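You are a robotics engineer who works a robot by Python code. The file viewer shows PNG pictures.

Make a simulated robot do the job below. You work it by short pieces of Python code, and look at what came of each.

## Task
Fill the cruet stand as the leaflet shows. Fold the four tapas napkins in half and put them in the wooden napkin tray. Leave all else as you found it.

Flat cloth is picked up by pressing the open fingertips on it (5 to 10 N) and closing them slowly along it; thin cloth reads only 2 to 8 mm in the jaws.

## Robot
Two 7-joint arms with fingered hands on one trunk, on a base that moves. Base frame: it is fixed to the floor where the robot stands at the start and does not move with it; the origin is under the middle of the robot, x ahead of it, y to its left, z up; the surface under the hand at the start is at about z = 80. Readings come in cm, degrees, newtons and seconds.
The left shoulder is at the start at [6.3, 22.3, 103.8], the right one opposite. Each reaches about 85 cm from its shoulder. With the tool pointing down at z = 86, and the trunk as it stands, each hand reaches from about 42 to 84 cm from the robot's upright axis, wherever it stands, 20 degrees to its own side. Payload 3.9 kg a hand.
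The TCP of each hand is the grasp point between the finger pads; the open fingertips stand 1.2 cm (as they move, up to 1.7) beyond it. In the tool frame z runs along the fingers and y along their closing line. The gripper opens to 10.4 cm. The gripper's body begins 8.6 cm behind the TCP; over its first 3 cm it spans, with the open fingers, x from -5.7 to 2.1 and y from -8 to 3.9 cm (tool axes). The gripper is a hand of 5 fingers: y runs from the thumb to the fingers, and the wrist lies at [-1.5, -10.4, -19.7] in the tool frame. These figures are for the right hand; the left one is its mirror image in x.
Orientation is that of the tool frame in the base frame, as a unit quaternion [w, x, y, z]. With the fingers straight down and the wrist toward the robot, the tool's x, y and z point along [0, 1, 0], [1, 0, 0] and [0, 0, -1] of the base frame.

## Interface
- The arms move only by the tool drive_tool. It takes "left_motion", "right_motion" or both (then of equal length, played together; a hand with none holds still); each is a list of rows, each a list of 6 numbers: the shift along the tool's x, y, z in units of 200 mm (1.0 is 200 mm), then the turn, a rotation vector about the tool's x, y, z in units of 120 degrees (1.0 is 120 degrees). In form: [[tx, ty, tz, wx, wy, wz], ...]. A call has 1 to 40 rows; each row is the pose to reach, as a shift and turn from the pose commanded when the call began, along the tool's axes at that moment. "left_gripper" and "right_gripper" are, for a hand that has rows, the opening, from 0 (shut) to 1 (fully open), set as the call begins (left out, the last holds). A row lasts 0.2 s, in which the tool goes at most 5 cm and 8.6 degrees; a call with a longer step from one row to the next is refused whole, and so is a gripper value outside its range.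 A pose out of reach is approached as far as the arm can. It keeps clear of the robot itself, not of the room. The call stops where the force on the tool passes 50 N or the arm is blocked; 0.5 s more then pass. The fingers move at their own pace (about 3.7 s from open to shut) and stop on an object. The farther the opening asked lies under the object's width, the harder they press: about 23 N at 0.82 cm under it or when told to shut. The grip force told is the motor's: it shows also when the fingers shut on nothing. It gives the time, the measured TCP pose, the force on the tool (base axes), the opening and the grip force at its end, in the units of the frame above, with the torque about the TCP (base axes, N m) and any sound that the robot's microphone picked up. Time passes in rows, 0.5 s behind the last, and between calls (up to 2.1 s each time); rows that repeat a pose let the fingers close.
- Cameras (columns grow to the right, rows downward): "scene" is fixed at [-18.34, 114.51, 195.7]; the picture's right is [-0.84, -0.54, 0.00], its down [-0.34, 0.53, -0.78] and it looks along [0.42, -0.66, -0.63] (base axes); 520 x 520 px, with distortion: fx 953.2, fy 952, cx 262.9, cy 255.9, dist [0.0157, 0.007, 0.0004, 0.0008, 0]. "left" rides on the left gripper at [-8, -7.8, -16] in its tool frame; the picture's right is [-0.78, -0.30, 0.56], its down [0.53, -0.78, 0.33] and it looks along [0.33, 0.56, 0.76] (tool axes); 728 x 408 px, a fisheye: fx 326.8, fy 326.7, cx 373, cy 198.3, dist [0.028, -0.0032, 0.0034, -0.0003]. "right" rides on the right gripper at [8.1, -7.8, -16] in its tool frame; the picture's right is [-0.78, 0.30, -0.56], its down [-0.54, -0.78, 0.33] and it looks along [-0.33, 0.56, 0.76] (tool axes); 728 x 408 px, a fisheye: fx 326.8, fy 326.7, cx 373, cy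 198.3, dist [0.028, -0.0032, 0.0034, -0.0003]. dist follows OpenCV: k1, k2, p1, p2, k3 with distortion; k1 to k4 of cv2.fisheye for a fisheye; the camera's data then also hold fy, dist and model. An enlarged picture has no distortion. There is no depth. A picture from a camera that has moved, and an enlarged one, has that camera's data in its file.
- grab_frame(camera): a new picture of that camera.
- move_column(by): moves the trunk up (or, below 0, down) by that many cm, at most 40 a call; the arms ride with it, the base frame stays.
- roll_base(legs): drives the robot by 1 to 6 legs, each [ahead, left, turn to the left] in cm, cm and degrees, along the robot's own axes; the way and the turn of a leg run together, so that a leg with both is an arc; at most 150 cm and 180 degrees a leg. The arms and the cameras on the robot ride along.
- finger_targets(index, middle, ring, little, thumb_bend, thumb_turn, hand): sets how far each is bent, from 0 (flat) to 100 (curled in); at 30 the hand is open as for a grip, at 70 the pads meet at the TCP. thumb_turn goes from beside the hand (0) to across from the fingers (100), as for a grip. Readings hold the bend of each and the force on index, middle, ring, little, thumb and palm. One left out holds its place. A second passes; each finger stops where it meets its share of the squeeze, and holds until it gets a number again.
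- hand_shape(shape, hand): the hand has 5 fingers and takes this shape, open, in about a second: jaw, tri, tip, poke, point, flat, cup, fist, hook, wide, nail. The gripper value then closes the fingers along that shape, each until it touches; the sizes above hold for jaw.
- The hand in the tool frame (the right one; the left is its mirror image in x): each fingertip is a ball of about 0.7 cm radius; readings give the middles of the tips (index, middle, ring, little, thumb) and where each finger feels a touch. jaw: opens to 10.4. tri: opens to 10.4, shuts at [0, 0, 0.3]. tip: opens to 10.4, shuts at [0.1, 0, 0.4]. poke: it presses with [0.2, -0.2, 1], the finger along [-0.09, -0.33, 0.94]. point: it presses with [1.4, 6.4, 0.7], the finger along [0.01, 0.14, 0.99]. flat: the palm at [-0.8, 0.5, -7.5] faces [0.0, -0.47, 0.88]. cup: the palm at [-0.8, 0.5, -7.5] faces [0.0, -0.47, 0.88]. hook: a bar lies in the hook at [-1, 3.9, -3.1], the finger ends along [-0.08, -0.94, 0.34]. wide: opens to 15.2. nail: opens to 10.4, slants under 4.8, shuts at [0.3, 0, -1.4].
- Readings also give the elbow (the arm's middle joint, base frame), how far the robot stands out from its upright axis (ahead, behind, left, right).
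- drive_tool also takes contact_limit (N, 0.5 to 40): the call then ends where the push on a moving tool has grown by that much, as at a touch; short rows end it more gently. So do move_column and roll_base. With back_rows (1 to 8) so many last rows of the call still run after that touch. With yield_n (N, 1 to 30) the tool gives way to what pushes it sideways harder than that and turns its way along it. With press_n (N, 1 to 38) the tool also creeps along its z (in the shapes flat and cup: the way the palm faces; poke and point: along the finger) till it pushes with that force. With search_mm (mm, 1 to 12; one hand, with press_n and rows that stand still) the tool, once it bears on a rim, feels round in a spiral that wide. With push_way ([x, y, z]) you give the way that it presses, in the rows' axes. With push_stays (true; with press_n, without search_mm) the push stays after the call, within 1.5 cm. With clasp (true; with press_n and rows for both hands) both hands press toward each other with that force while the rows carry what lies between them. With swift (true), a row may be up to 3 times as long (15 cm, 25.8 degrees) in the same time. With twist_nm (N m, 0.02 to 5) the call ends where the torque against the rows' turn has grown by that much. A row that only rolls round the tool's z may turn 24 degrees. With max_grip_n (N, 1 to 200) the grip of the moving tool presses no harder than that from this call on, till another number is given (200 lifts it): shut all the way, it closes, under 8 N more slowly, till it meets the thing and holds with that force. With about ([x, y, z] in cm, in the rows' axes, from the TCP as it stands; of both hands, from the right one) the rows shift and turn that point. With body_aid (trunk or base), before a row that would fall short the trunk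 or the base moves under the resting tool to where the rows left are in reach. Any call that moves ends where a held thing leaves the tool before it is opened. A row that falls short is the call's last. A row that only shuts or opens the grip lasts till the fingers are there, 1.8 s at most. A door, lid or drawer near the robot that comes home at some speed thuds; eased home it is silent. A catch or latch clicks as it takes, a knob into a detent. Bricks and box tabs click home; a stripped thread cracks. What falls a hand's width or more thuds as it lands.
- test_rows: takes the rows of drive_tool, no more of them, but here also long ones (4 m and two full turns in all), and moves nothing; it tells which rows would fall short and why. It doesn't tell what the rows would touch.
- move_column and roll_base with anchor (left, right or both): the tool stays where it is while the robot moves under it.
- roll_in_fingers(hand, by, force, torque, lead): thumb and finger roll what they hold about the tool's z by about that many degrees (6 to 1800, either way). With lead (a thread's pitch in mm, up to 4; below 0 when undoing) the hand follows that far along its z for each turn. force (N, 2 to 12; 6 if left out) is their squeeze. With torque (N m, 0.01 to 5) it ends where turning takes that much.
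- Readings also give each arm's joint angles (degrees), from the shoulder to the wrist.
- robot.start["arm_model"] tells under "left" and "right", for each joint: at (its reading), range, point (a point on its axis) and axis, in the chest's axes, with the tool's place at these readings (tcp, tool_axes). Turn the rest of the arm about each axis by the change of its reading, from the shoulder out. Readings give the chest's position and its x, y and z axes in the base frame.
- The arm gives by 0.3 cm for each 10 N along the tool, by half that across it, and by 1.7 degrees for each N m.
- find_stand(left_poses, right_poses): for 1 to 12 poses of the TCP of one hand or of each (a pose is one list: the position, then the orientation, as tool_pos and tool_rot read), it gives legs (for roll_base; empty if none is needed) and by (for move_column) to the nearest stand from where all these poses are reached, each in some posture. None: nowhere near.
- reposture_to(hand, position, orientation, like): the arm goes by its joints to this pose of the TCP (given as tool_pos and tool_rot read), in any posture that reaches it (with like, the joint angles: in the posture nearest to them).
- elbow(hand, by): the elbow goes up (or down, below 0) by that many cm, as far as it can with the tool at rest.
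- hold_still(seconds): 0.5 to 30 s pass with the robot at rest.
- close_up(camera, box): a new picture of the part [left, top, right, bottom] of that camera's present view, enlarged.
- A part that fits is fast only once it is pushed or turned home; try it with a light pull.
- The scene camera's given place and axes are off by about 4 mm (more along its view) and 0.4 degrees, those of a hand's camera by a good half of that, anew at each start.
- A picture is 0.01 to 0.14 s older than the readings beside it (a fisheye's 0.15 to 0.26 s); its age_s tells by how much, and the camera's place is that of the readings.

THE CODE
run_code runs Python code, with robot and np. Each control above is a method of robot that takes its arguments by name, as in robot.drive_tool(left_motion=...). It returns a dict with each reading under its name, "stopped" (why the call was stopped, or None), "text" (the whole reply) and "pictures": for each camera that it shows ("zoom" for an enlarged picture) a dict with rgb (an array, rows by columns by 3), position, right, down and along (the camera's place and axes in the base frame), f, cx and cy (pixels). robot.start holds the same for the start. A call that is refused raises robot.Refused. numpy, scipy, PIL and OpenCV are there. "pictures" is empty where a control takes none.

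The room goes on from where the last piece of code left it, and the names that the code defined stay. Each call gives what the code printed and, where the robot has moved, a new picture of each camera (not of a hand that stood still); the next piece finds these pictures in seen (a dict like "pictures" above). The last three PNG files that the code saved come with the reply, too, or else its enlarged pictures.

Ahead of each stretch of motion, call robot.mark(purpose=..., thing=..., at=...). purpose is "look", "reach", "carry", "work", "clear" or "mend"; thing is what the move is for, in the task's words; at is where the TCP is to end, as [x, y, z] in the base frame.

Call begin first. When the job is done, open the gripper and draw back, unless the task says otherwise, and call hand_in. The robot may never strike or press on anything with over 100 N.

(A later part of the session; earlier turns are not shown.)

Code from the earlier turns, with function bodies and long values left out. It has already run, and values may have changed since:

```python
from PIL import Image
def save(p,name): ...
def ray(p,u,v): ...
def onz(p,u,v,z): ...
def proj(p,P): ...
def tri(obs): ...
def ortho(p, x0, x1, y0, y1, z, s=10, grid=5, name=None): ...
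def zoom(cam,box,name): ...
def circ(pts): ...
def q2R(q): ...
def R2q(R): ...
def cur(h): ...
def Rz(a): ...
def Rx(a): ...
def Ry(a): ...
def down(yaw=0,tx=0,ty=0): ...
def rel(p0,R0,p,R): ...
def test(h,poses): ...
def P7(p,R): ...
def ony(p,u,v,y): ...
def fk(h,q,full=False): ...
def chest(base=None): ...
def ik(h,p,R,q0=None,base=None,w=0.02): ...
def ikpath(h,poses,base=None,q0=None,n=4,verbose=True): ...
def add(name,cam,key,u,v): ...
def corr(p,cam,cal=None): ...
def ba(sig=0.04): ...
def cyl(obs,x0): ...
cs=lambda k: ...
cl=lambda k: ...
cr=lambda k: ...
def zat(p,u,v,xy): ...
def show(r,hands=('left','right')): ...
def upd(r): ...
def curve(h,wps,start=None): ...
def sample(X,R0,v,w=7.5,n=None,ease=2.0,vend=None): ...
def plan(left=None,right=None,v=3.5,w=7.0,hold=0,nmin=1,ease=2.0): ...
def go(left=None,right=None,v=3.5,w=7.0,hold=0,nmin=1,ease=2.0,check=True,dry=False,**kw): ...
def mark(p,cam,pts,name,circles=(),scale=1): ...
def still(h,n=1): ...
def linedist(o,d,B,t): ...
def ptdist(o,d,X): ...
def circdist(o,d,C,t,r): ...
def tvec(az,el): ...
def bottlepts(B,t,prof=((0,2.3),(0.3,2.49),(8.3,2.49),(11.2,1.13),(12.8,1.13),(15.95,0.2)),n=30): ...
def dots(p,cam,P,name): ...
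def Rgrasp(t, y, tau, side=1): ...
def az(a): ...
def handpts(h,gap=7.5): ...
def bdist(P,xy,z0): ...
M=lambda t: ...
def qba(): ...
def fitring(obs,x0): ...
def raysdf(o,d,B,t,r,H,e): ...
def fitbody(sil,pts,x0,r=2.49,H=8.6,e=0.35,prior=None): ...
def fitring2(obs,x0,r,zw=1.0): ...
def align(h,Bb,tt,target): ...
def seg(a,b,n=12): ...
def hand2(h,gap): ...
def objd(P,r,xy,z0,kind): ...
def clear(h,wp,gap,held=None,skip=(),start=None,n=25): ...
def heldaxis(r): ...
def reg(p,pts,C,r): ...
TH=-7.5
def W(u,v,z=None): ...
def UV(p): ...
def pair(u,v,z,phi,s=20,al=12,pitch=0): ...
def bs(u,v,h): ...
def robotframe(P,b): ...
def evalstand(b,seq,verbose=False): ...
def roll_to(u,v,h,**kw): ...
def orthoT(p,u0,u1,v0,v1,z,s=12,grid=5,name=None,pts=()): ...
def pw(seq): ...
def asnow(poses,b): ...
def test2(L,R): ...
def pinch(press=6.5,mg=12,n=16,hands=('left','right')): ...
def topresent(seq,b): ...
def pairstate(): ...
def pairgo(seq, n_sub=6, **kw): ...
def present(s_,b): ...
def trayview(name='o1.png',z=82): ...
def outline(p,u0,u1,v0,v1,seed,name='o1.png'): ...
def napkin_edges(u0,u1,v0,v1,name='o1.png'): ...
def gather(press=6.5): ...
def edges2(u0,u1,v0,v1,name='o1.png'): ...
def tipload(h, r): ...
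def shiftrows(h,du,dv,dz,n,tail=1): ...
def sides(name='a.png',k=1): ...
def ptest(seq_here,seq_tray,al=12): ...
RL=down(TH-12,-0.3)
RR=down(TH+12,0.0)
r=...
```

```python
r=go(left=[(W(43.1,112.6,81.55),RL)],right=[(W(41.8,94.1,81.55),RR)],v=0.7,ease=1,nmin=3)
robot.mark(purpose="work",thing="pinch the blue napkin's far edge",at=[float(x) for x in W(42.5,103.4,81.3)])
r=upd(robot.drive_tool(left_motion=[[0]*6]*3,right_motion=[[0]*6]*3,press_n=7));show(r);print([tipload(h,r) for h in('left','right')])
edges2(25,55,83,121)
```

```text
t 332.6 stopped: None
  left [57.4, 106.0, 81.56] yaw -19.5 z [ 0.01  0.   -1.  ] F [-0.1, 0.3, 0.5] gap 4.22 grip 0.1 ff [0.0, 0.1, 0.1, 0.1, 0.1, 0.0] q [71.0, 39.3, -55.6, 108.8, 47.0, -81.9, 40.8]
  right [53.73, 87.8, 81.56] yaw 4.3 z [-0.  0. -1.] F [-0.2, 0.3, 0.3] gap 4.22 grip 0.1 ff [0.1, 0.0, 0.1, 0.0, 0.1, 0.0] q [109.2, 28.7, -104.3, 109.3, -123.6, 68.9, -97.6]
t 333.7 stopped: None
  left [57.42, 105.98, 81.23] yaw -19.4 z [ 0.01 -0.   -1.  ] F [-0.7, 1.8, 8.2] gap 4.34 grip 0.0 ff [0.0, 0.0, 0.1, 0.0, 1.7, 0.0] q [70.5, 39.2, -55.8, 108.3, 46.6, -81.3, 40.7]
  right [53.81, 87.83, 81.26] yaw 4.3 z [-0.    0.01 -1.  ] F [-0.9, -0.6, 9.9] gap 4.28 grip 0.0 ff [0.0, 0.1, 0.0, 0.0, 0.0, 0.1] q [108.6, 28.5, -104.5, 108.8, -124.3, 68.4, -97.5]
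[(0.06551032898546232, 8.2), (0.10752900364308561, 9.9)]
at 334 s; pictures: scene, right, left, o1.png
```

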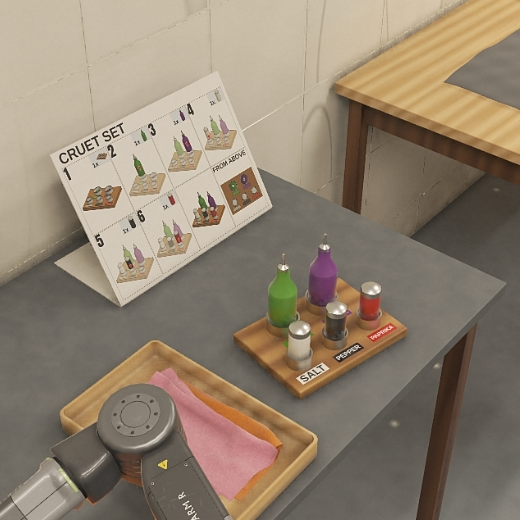

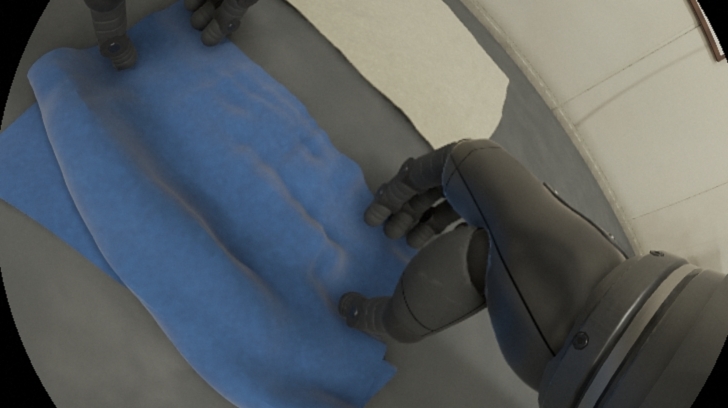

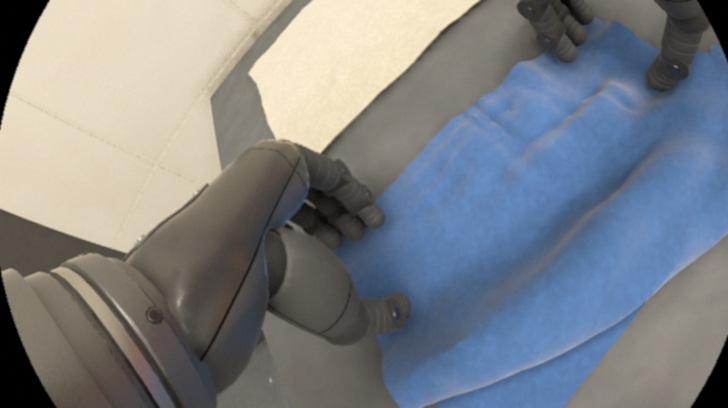

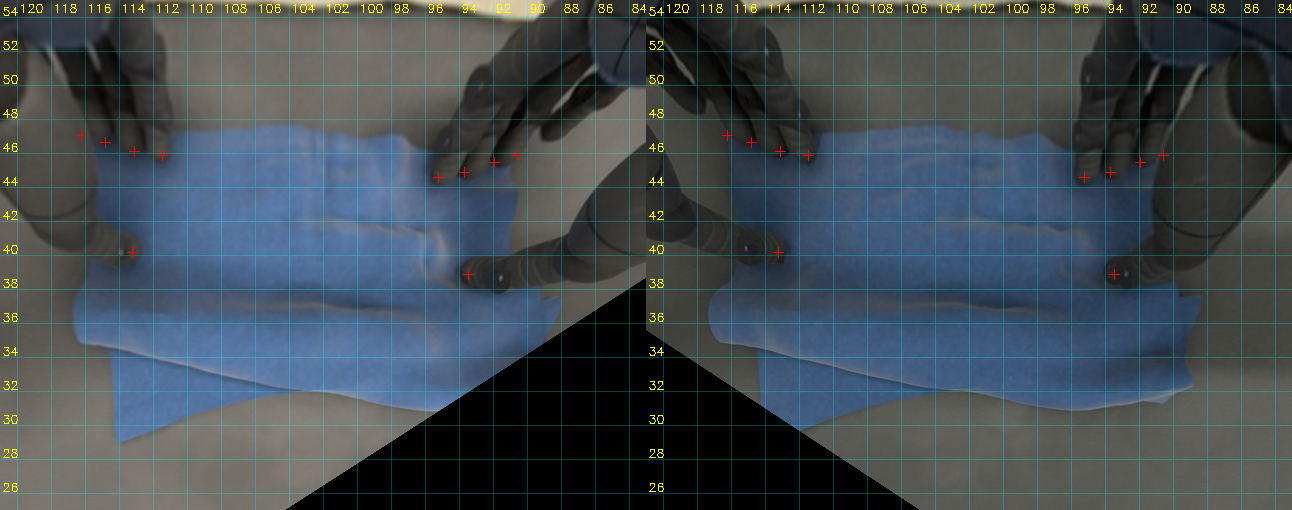

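```python
r=upd(robot.drive_tool(left_motion=[[0]*6]*2,right_motion=[[0]*6]*2,left_gripper=0,right_gripper=0,max_grip_n=14));show(r)
sides();edges2(25,55,83,121)
```

```text
t 336.6 stopped: stopped in row 2 (right hand): the held thing left the tool; the commanded pose is now the measured one
  left [57.57, 105.9, 81.26] yaw -19.5 z [ 0.01 -0.   -1.  ] F [-1.0, 0.7, 1.8] gap 0.62 grip 0.0 ff [0.0, 0.0, 0.0, 0.0, 0.3, 0.0] q [70.6, 39.1, -55.7, 108.4, 46.4, -81.2, 40.7]
  right [53.86, 87.92, 81.36] yaw 4.5 z [-0.  0. -1.] F [-0.9, 0.4, 2.1] gap 0.25 grip 3.8 ff [0.0, 0.0, 0.0, 0.1, 0.0, 0.0] q [108.9, 28.4, -104.4, 108.8, -124.0, 68.8, -97.6]
at 337 s; pictures: scene, right, left, a.png, o1.png
```

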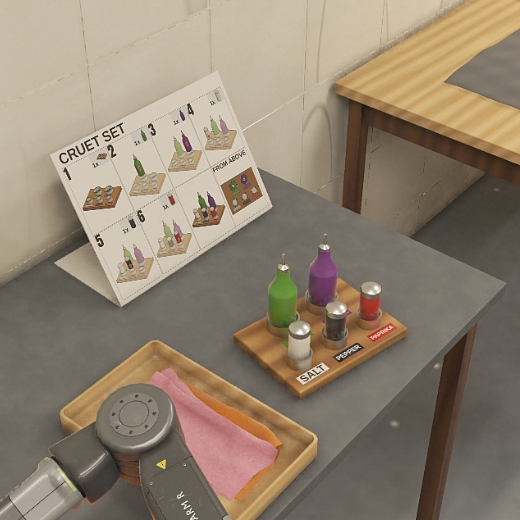

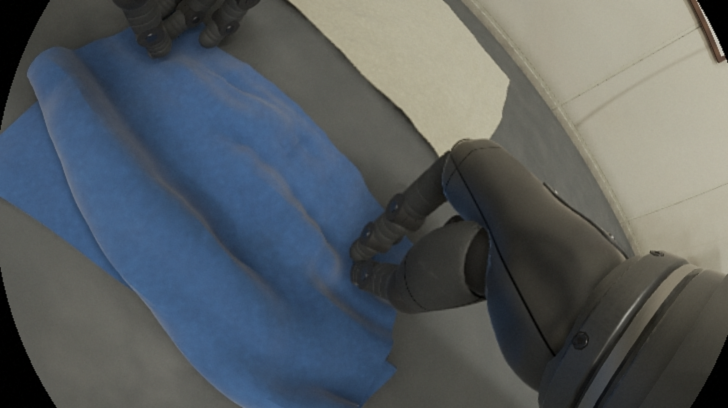

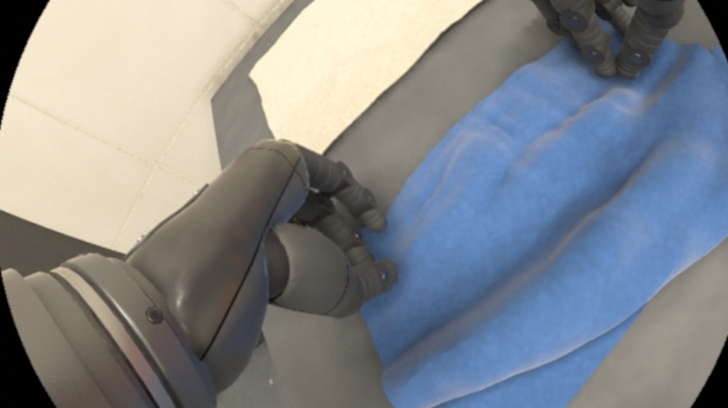

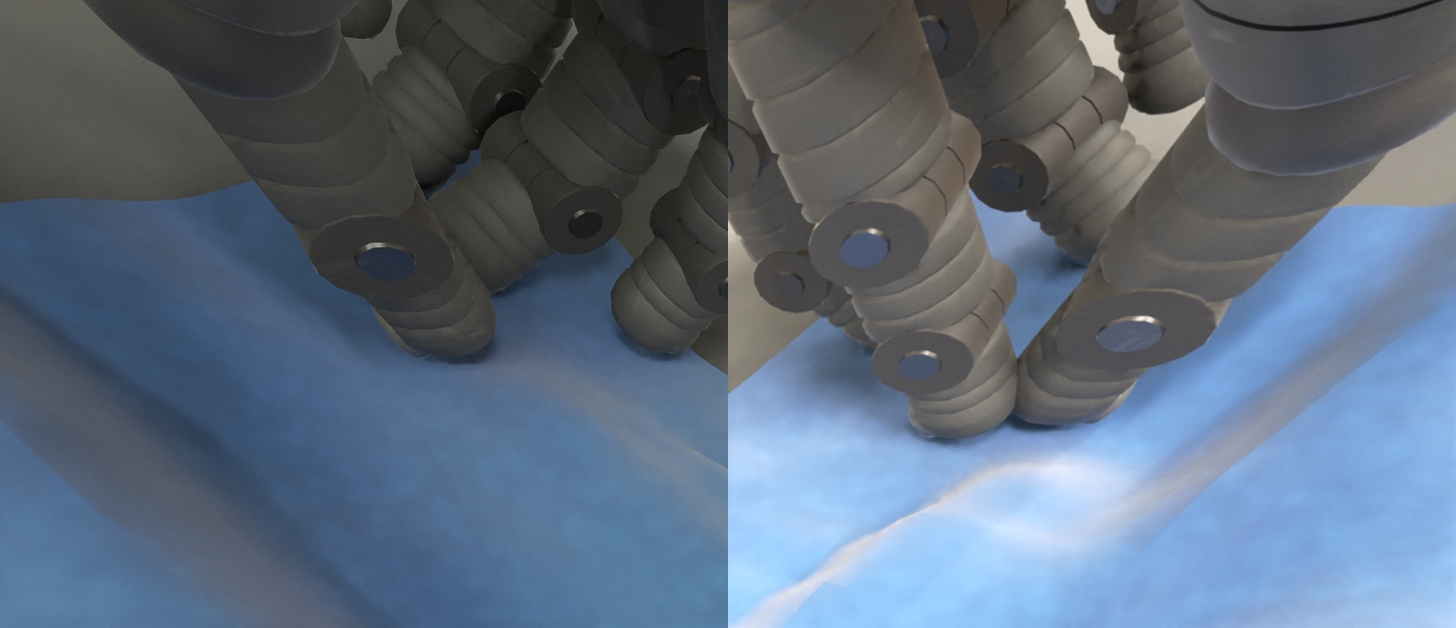

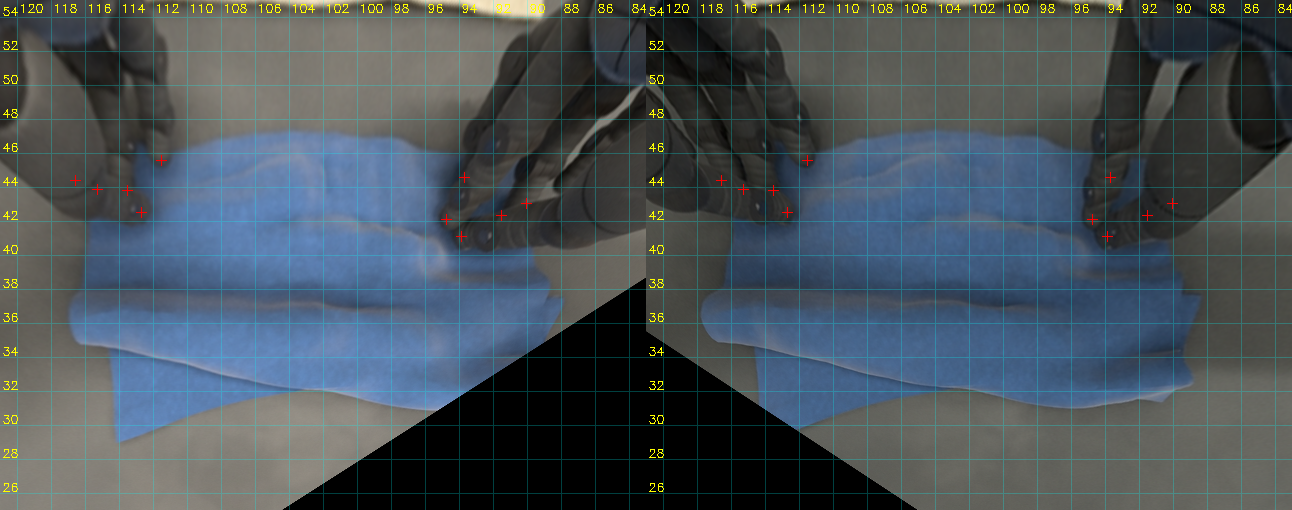

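```python
robot.mark(purpose="mend",thing="take the blue napkin by its standing fold",at=[float(x) for x in W(34.5,103,85.5)])
RL=down(TH-12,-0.5);RR=down(TH+12,-0.5)
r=upd(robot.drive_tool(left_motion=shiftrows('left',0,0,1.2,2,0),right_motion=shiftrows('right',0,0,1.2,2,0)))
r=go(left=[(W(41,112.6,85.5),RL),(W(35.6,112.6,86),RL)],right=[(W(39.5,94,85.5),RR),(W(33.0,93.6,86),RR)],v=1.8,ease=1.5,left_gripper=0.5,right_gripper=0.5)
edges2(23,53,85,121)
pa=zoom('right',[0,20,260,230],'a');pb=zoom('left',[500,20,728,230],'b')
```

```text
t 339.6 stopped: None
  left [50.0, 106.97, 86.03] yaw -19.5 z [ 0.01 -0.   -1.  ] F [-0.4, 0.3, 0.4] gap 5.15 grip 0.0 ff [0.0, 0.0, 0.0, 0.1, 0.0, 0.0] q [71.6, 44.5, -51.2, 125.6, 51.8, -92.1, 48.8]
  right [44.94, 88.51, 86.03] yaw 4.3 z [ 0.01  0.   -1.  ] F [0.1, 0.3, 0.3] gap 5.15 grip 0.0 ff [0.0, 0.0, 0.0, 0.0, 0.0, 0.0] q [114.8, 30.7, -100.2, 127.4, -120.3, 80.5, -86.5]
at 340 s; pictures: scene, right, left, o1.png, a.png, b.png
```

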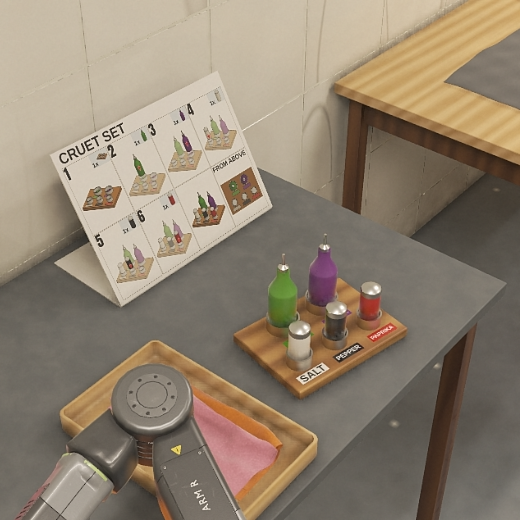

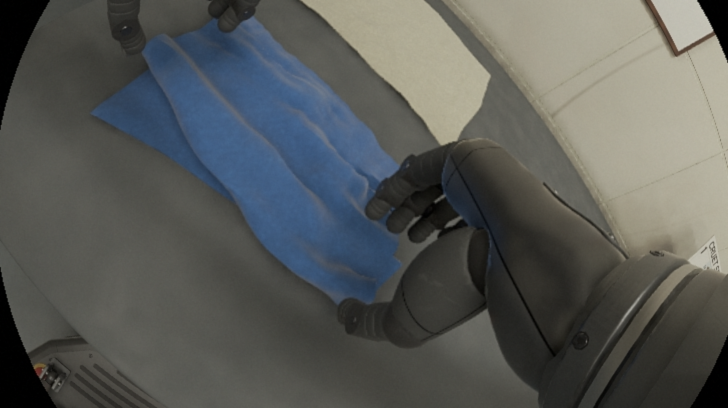

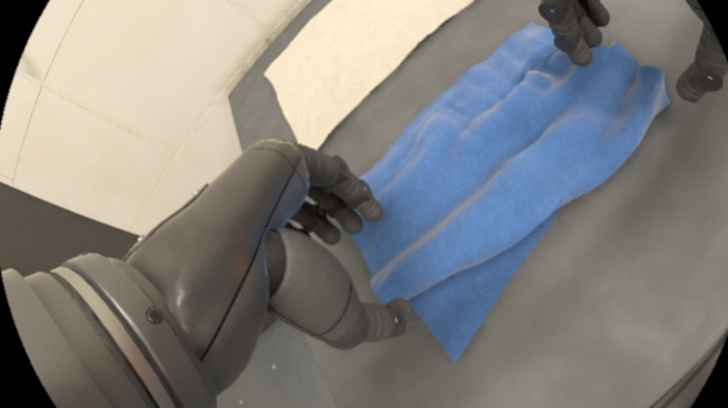

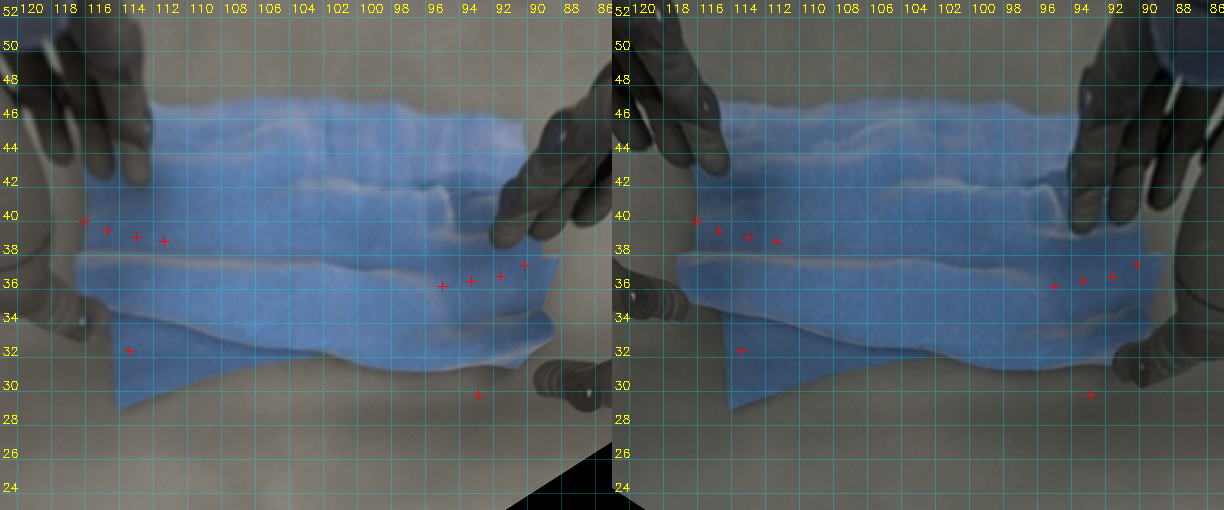

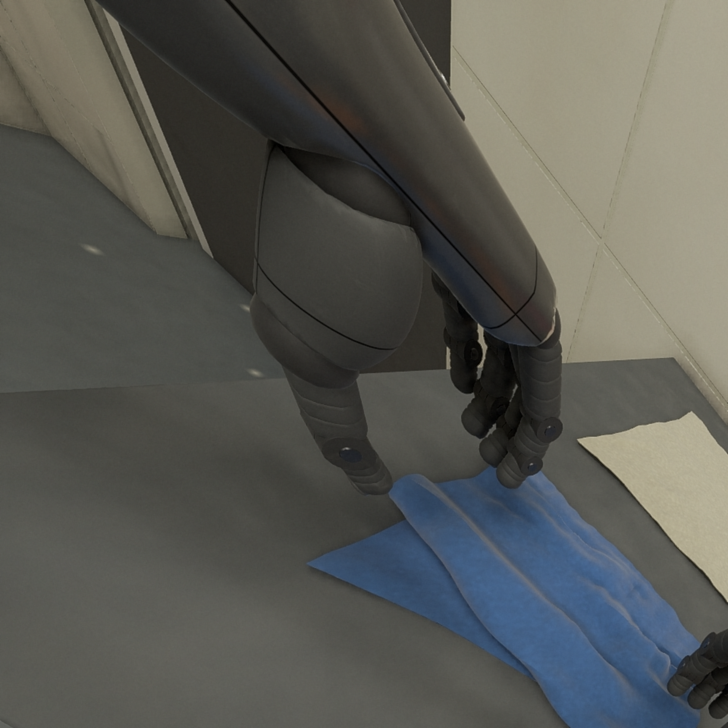

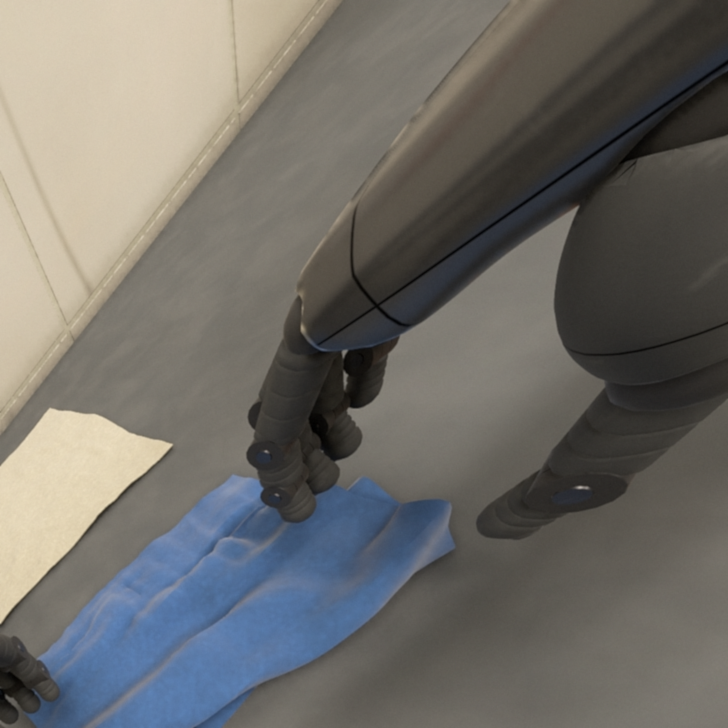

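```python
p1=zoom('right',[115,10,215,110],'a');p2=zoom('left',[590,25,690,125],'b')
p3=zoom('left',[350,240,450,340],'c');p4=zoom('right',[310,220,410,320],'d')
Image.fromarray(np.concatenate([p1['rgb'],p3['rgb']],1)).save('o1.png');Image.fromarray(np.concatenate([p2['rgb'],p4['rgb']],1)).save('o2.png')
Image.fromarray(np.zeros((4,4,3),np.uint8)).save('o3.png')
```

```text
at 340 s; pictures: d.png, o1.png, o2.png
```

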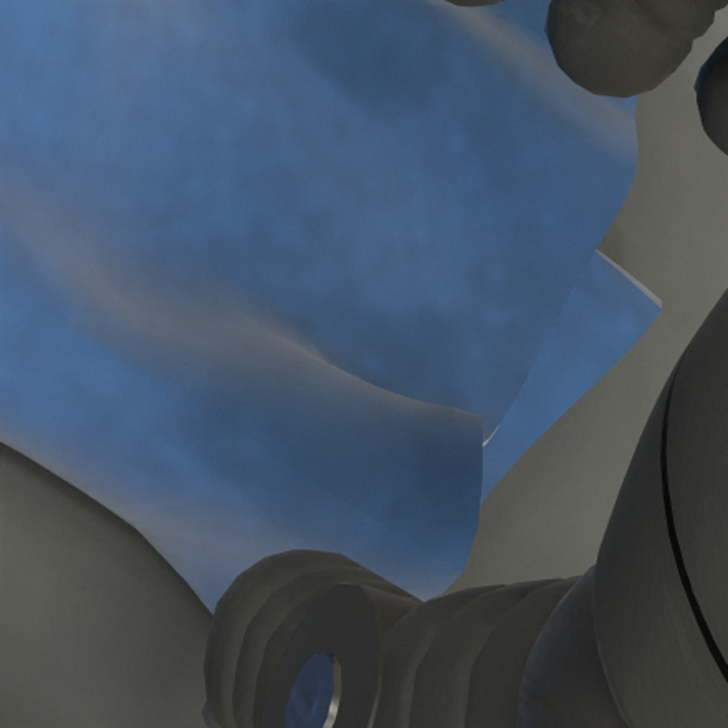

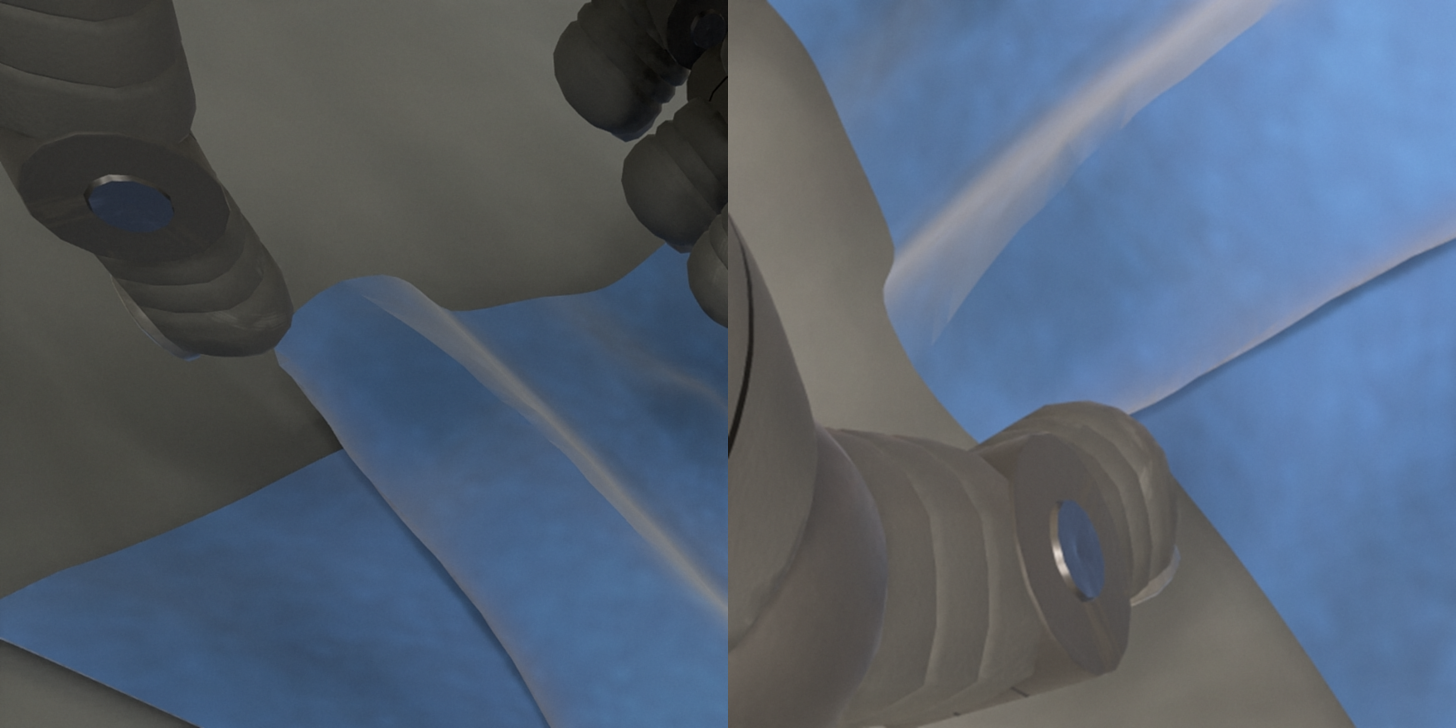

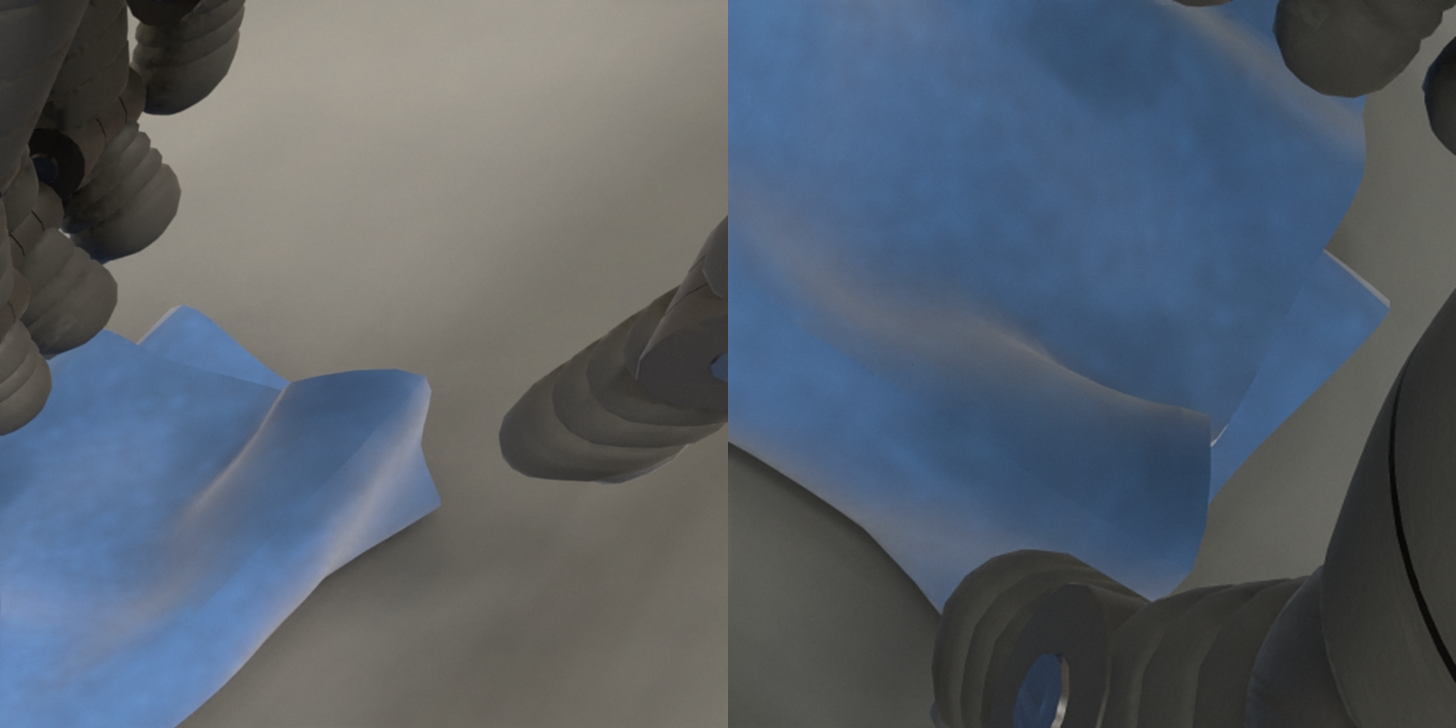

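```python
robot.mark(purpose="reach",thing="blue napkin's standing fold",at=[float(x) for x in W(35.9,112.5,81.7)])
RL=down(TH-8,-0.3)
r=go(left=[(W(35.8,112.5,83.5),RL),(W(35.9,112.5,81.7),RL)],v=1.5,ease=1.5)
p1=zoom('right',[100,0,240,120],'a')
r=upd(robot.drive_tool(left_motion=[[0]*6]*2,left_gripper=0,max_grip_n=14));show(r,['left'])
p2=zoom('right',[100,0,240,120],'b')
Image.fromarray(np.concatenate([p1['rgb'],p2['rgb']],1)).save('o2.png')
edges2(23,53,85,121)
```

```text
t 341.0 stopped: None
  left [50.21, 106.87, 81.65] yaw -15.3 z [-0.   -0.01 -1.  ] F [-0.1, 0.6, 0.7] gap 5.15 grip 0.1 ff [0.0, 0.0, 0.1, 0.1, 0.0, 0.1] q [66.6, 44.0, -54.2, 124.9, 44.5, -90.1, 52.8]
t 343.9 stopped: None
  left [50.21, 106.84, 81.76] yaw -15.4 z [-0.   -0.01 -1.  ] F [-1.3, 0.3, 3.4] gap 0.0 grip 13.8 ff [0.0, 0.0, 0.0, 0.0, 0.1, 0.1] q [66.7, 44.0, -54.2, 124.9, 44.6, -90.2, 52.8]
at 344 s; pictures: scene, left, b.png, o2.png, o1.png
```

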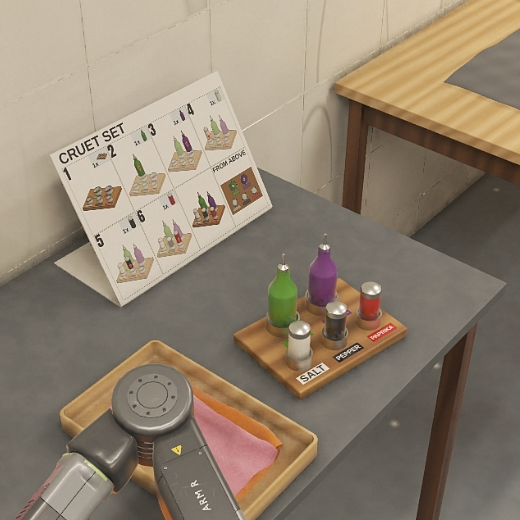

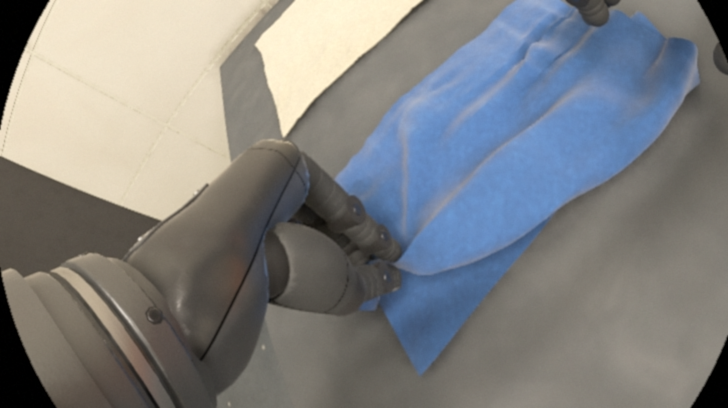

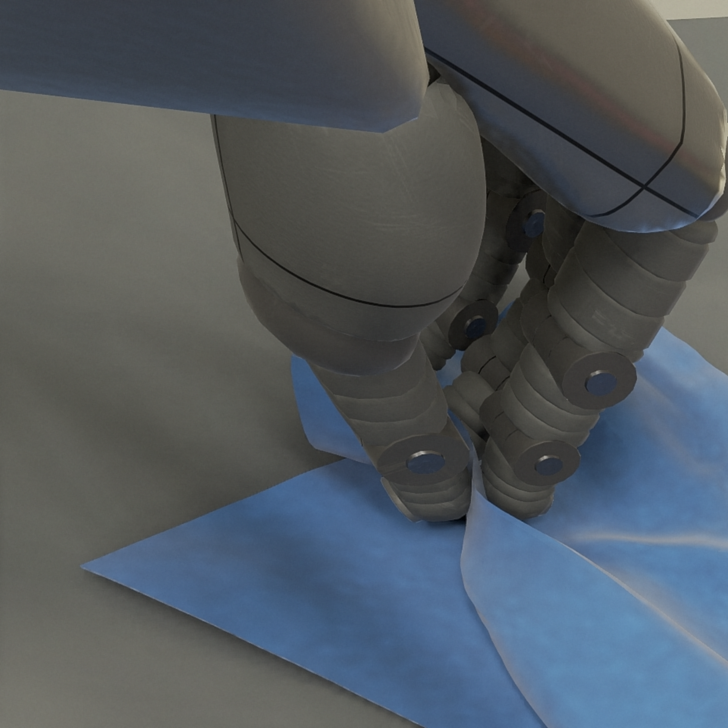

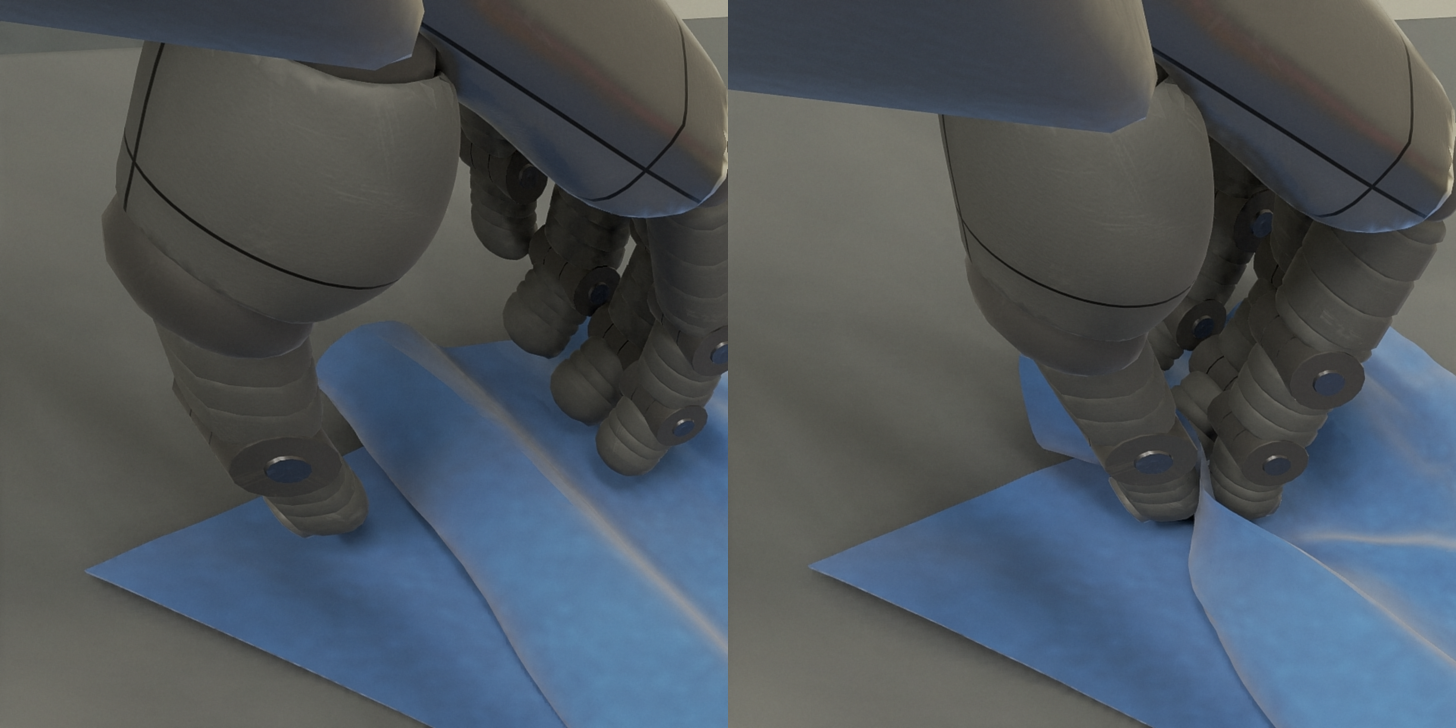

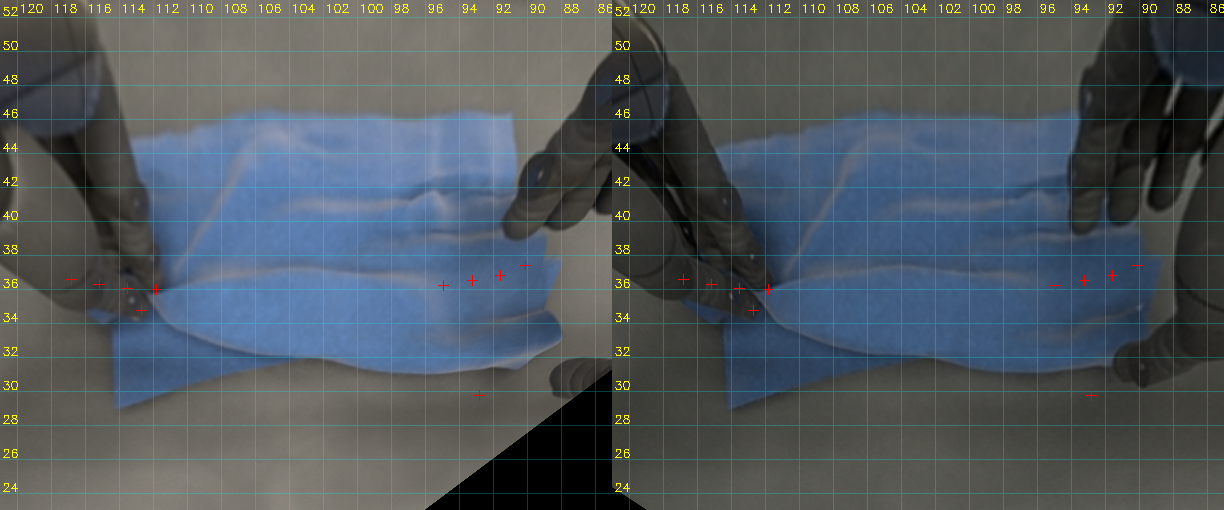

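```python
robot.mark(purpose="work",thing="raise the blue napkin's fold",at=[float(x) for x in W(35.9,112.7,87)])
r=upd(robot.drive_tool(left_motion=shiftrows('left',0,0.2,5.0,6,0)));show(r,['left'])
edges2(23,53,85,121)
p1=zoom('left',[500,20,728,230],'a');p2=zoom('right',[200,130,420,340],'b')
```

```text
t 345.7 stopped: None
  left [50.22, 107.03, 86.67] yaw -15.3 z [-0. -0. -1.] F [-0.2, 0.9, 0.3] gap 0.0 grip 13.3 ff [0.1, 0.0, 0.0, 0.0, 0.0, 0.0] q [73.5, 43.3, -51.8, 124.9, 51.6, -95.4, 52.9]
at 346 s; pictures: scene, left, o1.png, a.png, b.png
```

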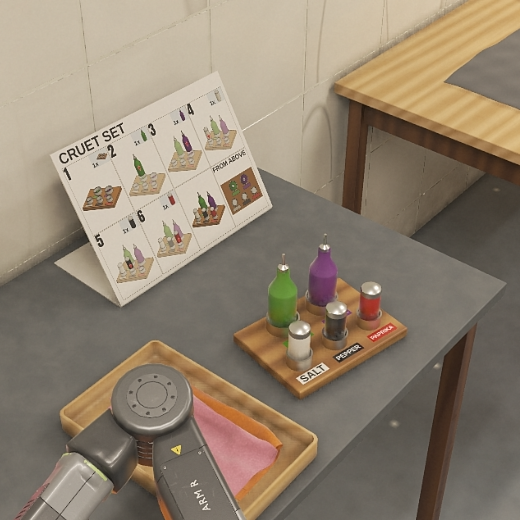

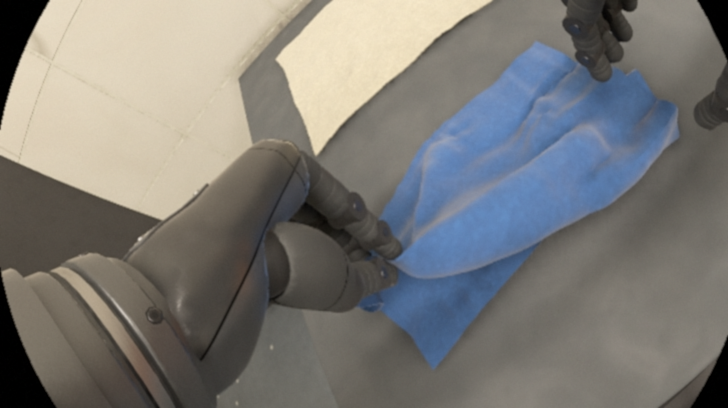

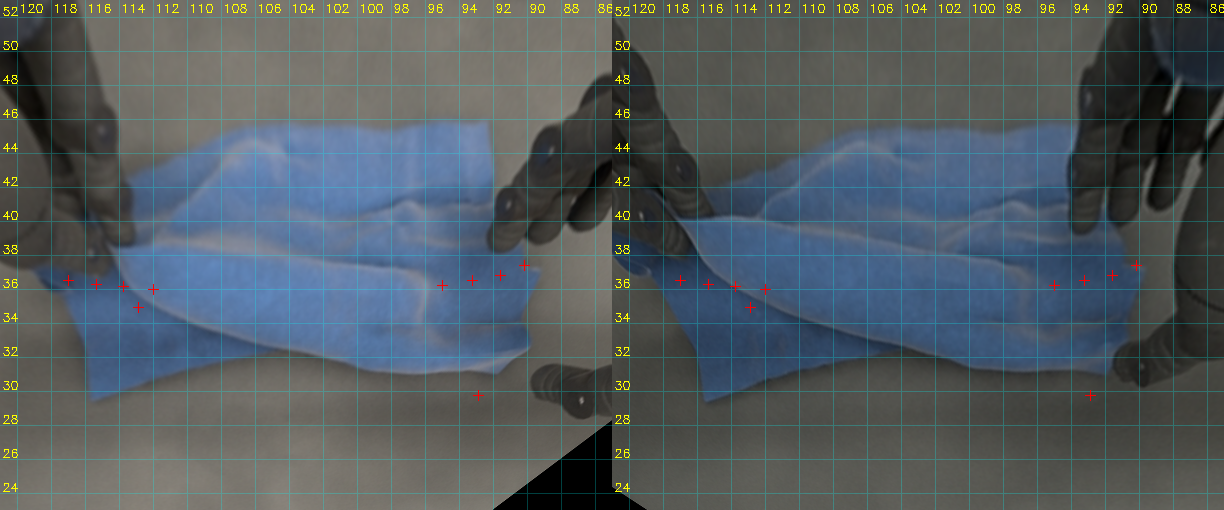

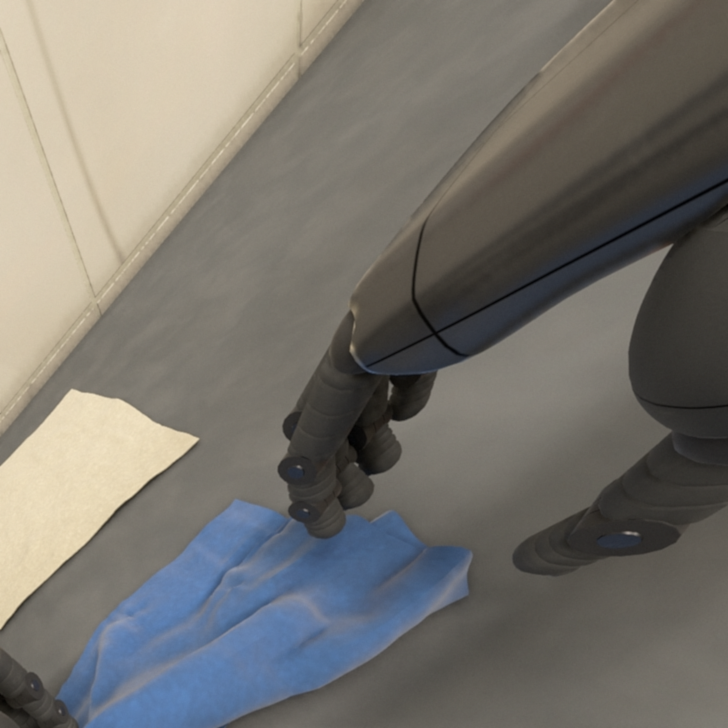

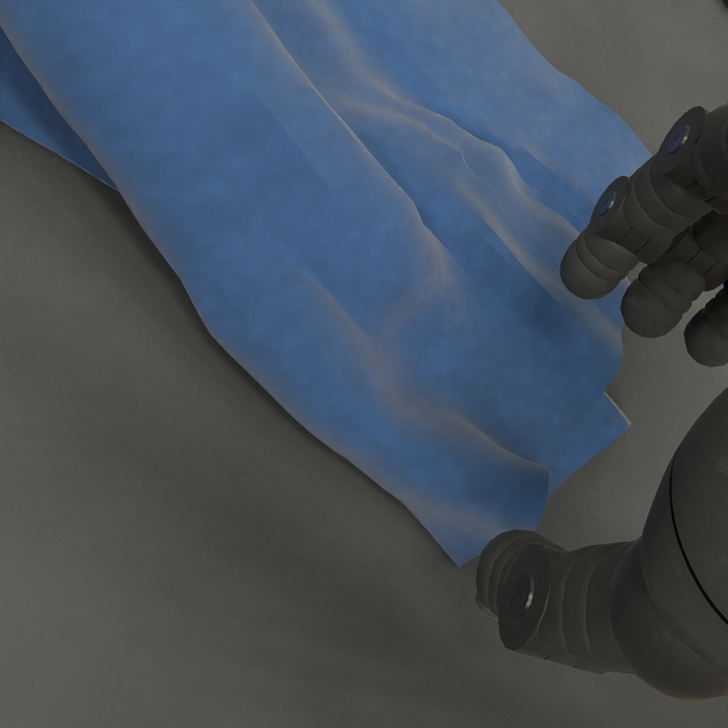

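```python
def campos(h,p,R): return p+R@np.array([-8 if h=='left' else 8.1,-7.8,-16])
RL=down(TH-13,-0.3,-8);RR=down(TH+13,-0.3,8)
pL=W(35.9,112.7,86.5);pR=W(35.7,97.0,81.7)
a=campos('left',pL,RL);b=campos('right',pR,RR);print(UV(a),a[2],UV(b),b[2])
robot.mark(purpose="reach",thing="blue napkin's raised fold",at=[float(x) for x in pR])
r=go(left=[(pL,RL)],right=[(W(35.2,96.4,85),RR),(W(35.7,97.0,83.5),RR),(pR,RR)],v=1.3,ease=1.5)
p1=zoom('left',[520,40,680,180],'a');p2=zoom('right',[290,170,430,340],'b')
edges2(23,53,85,121)
```

```text
[ 26.93 108.93] 103.41660093806243 [ 26.71 100.87] 98.6305180573834
t 347.7 stopped: None
  left [50.41, 107.1, 86.49] yaw -20.6 z [-0.04 -0.13 -0.99] F [-0.6, 0.1, 0.3] gap 0.0 grip 14.0 ff [0.0, 0.0, 0.0, 0.0, 0.0, 0.0] q [68.9, 47.5, -46.9, 123.0, 58.7, -85.1, 46.6]
  right [47.99, 91.55, 81.69] yaw 5.8 z [-0.01  0.14 -0.99] F [0.0, 0.2, 0.5] gap 5.15 grip 0.1 ff [0.0, 0.1, 0.0, 0.0, 0.0, 0.1] q [107.0, 29.6, -102.2, 120.0, -127.6, 69.5, -86.3]
at 348 s; pictures: scene, right, left, a.png, b.png, o1.png
```

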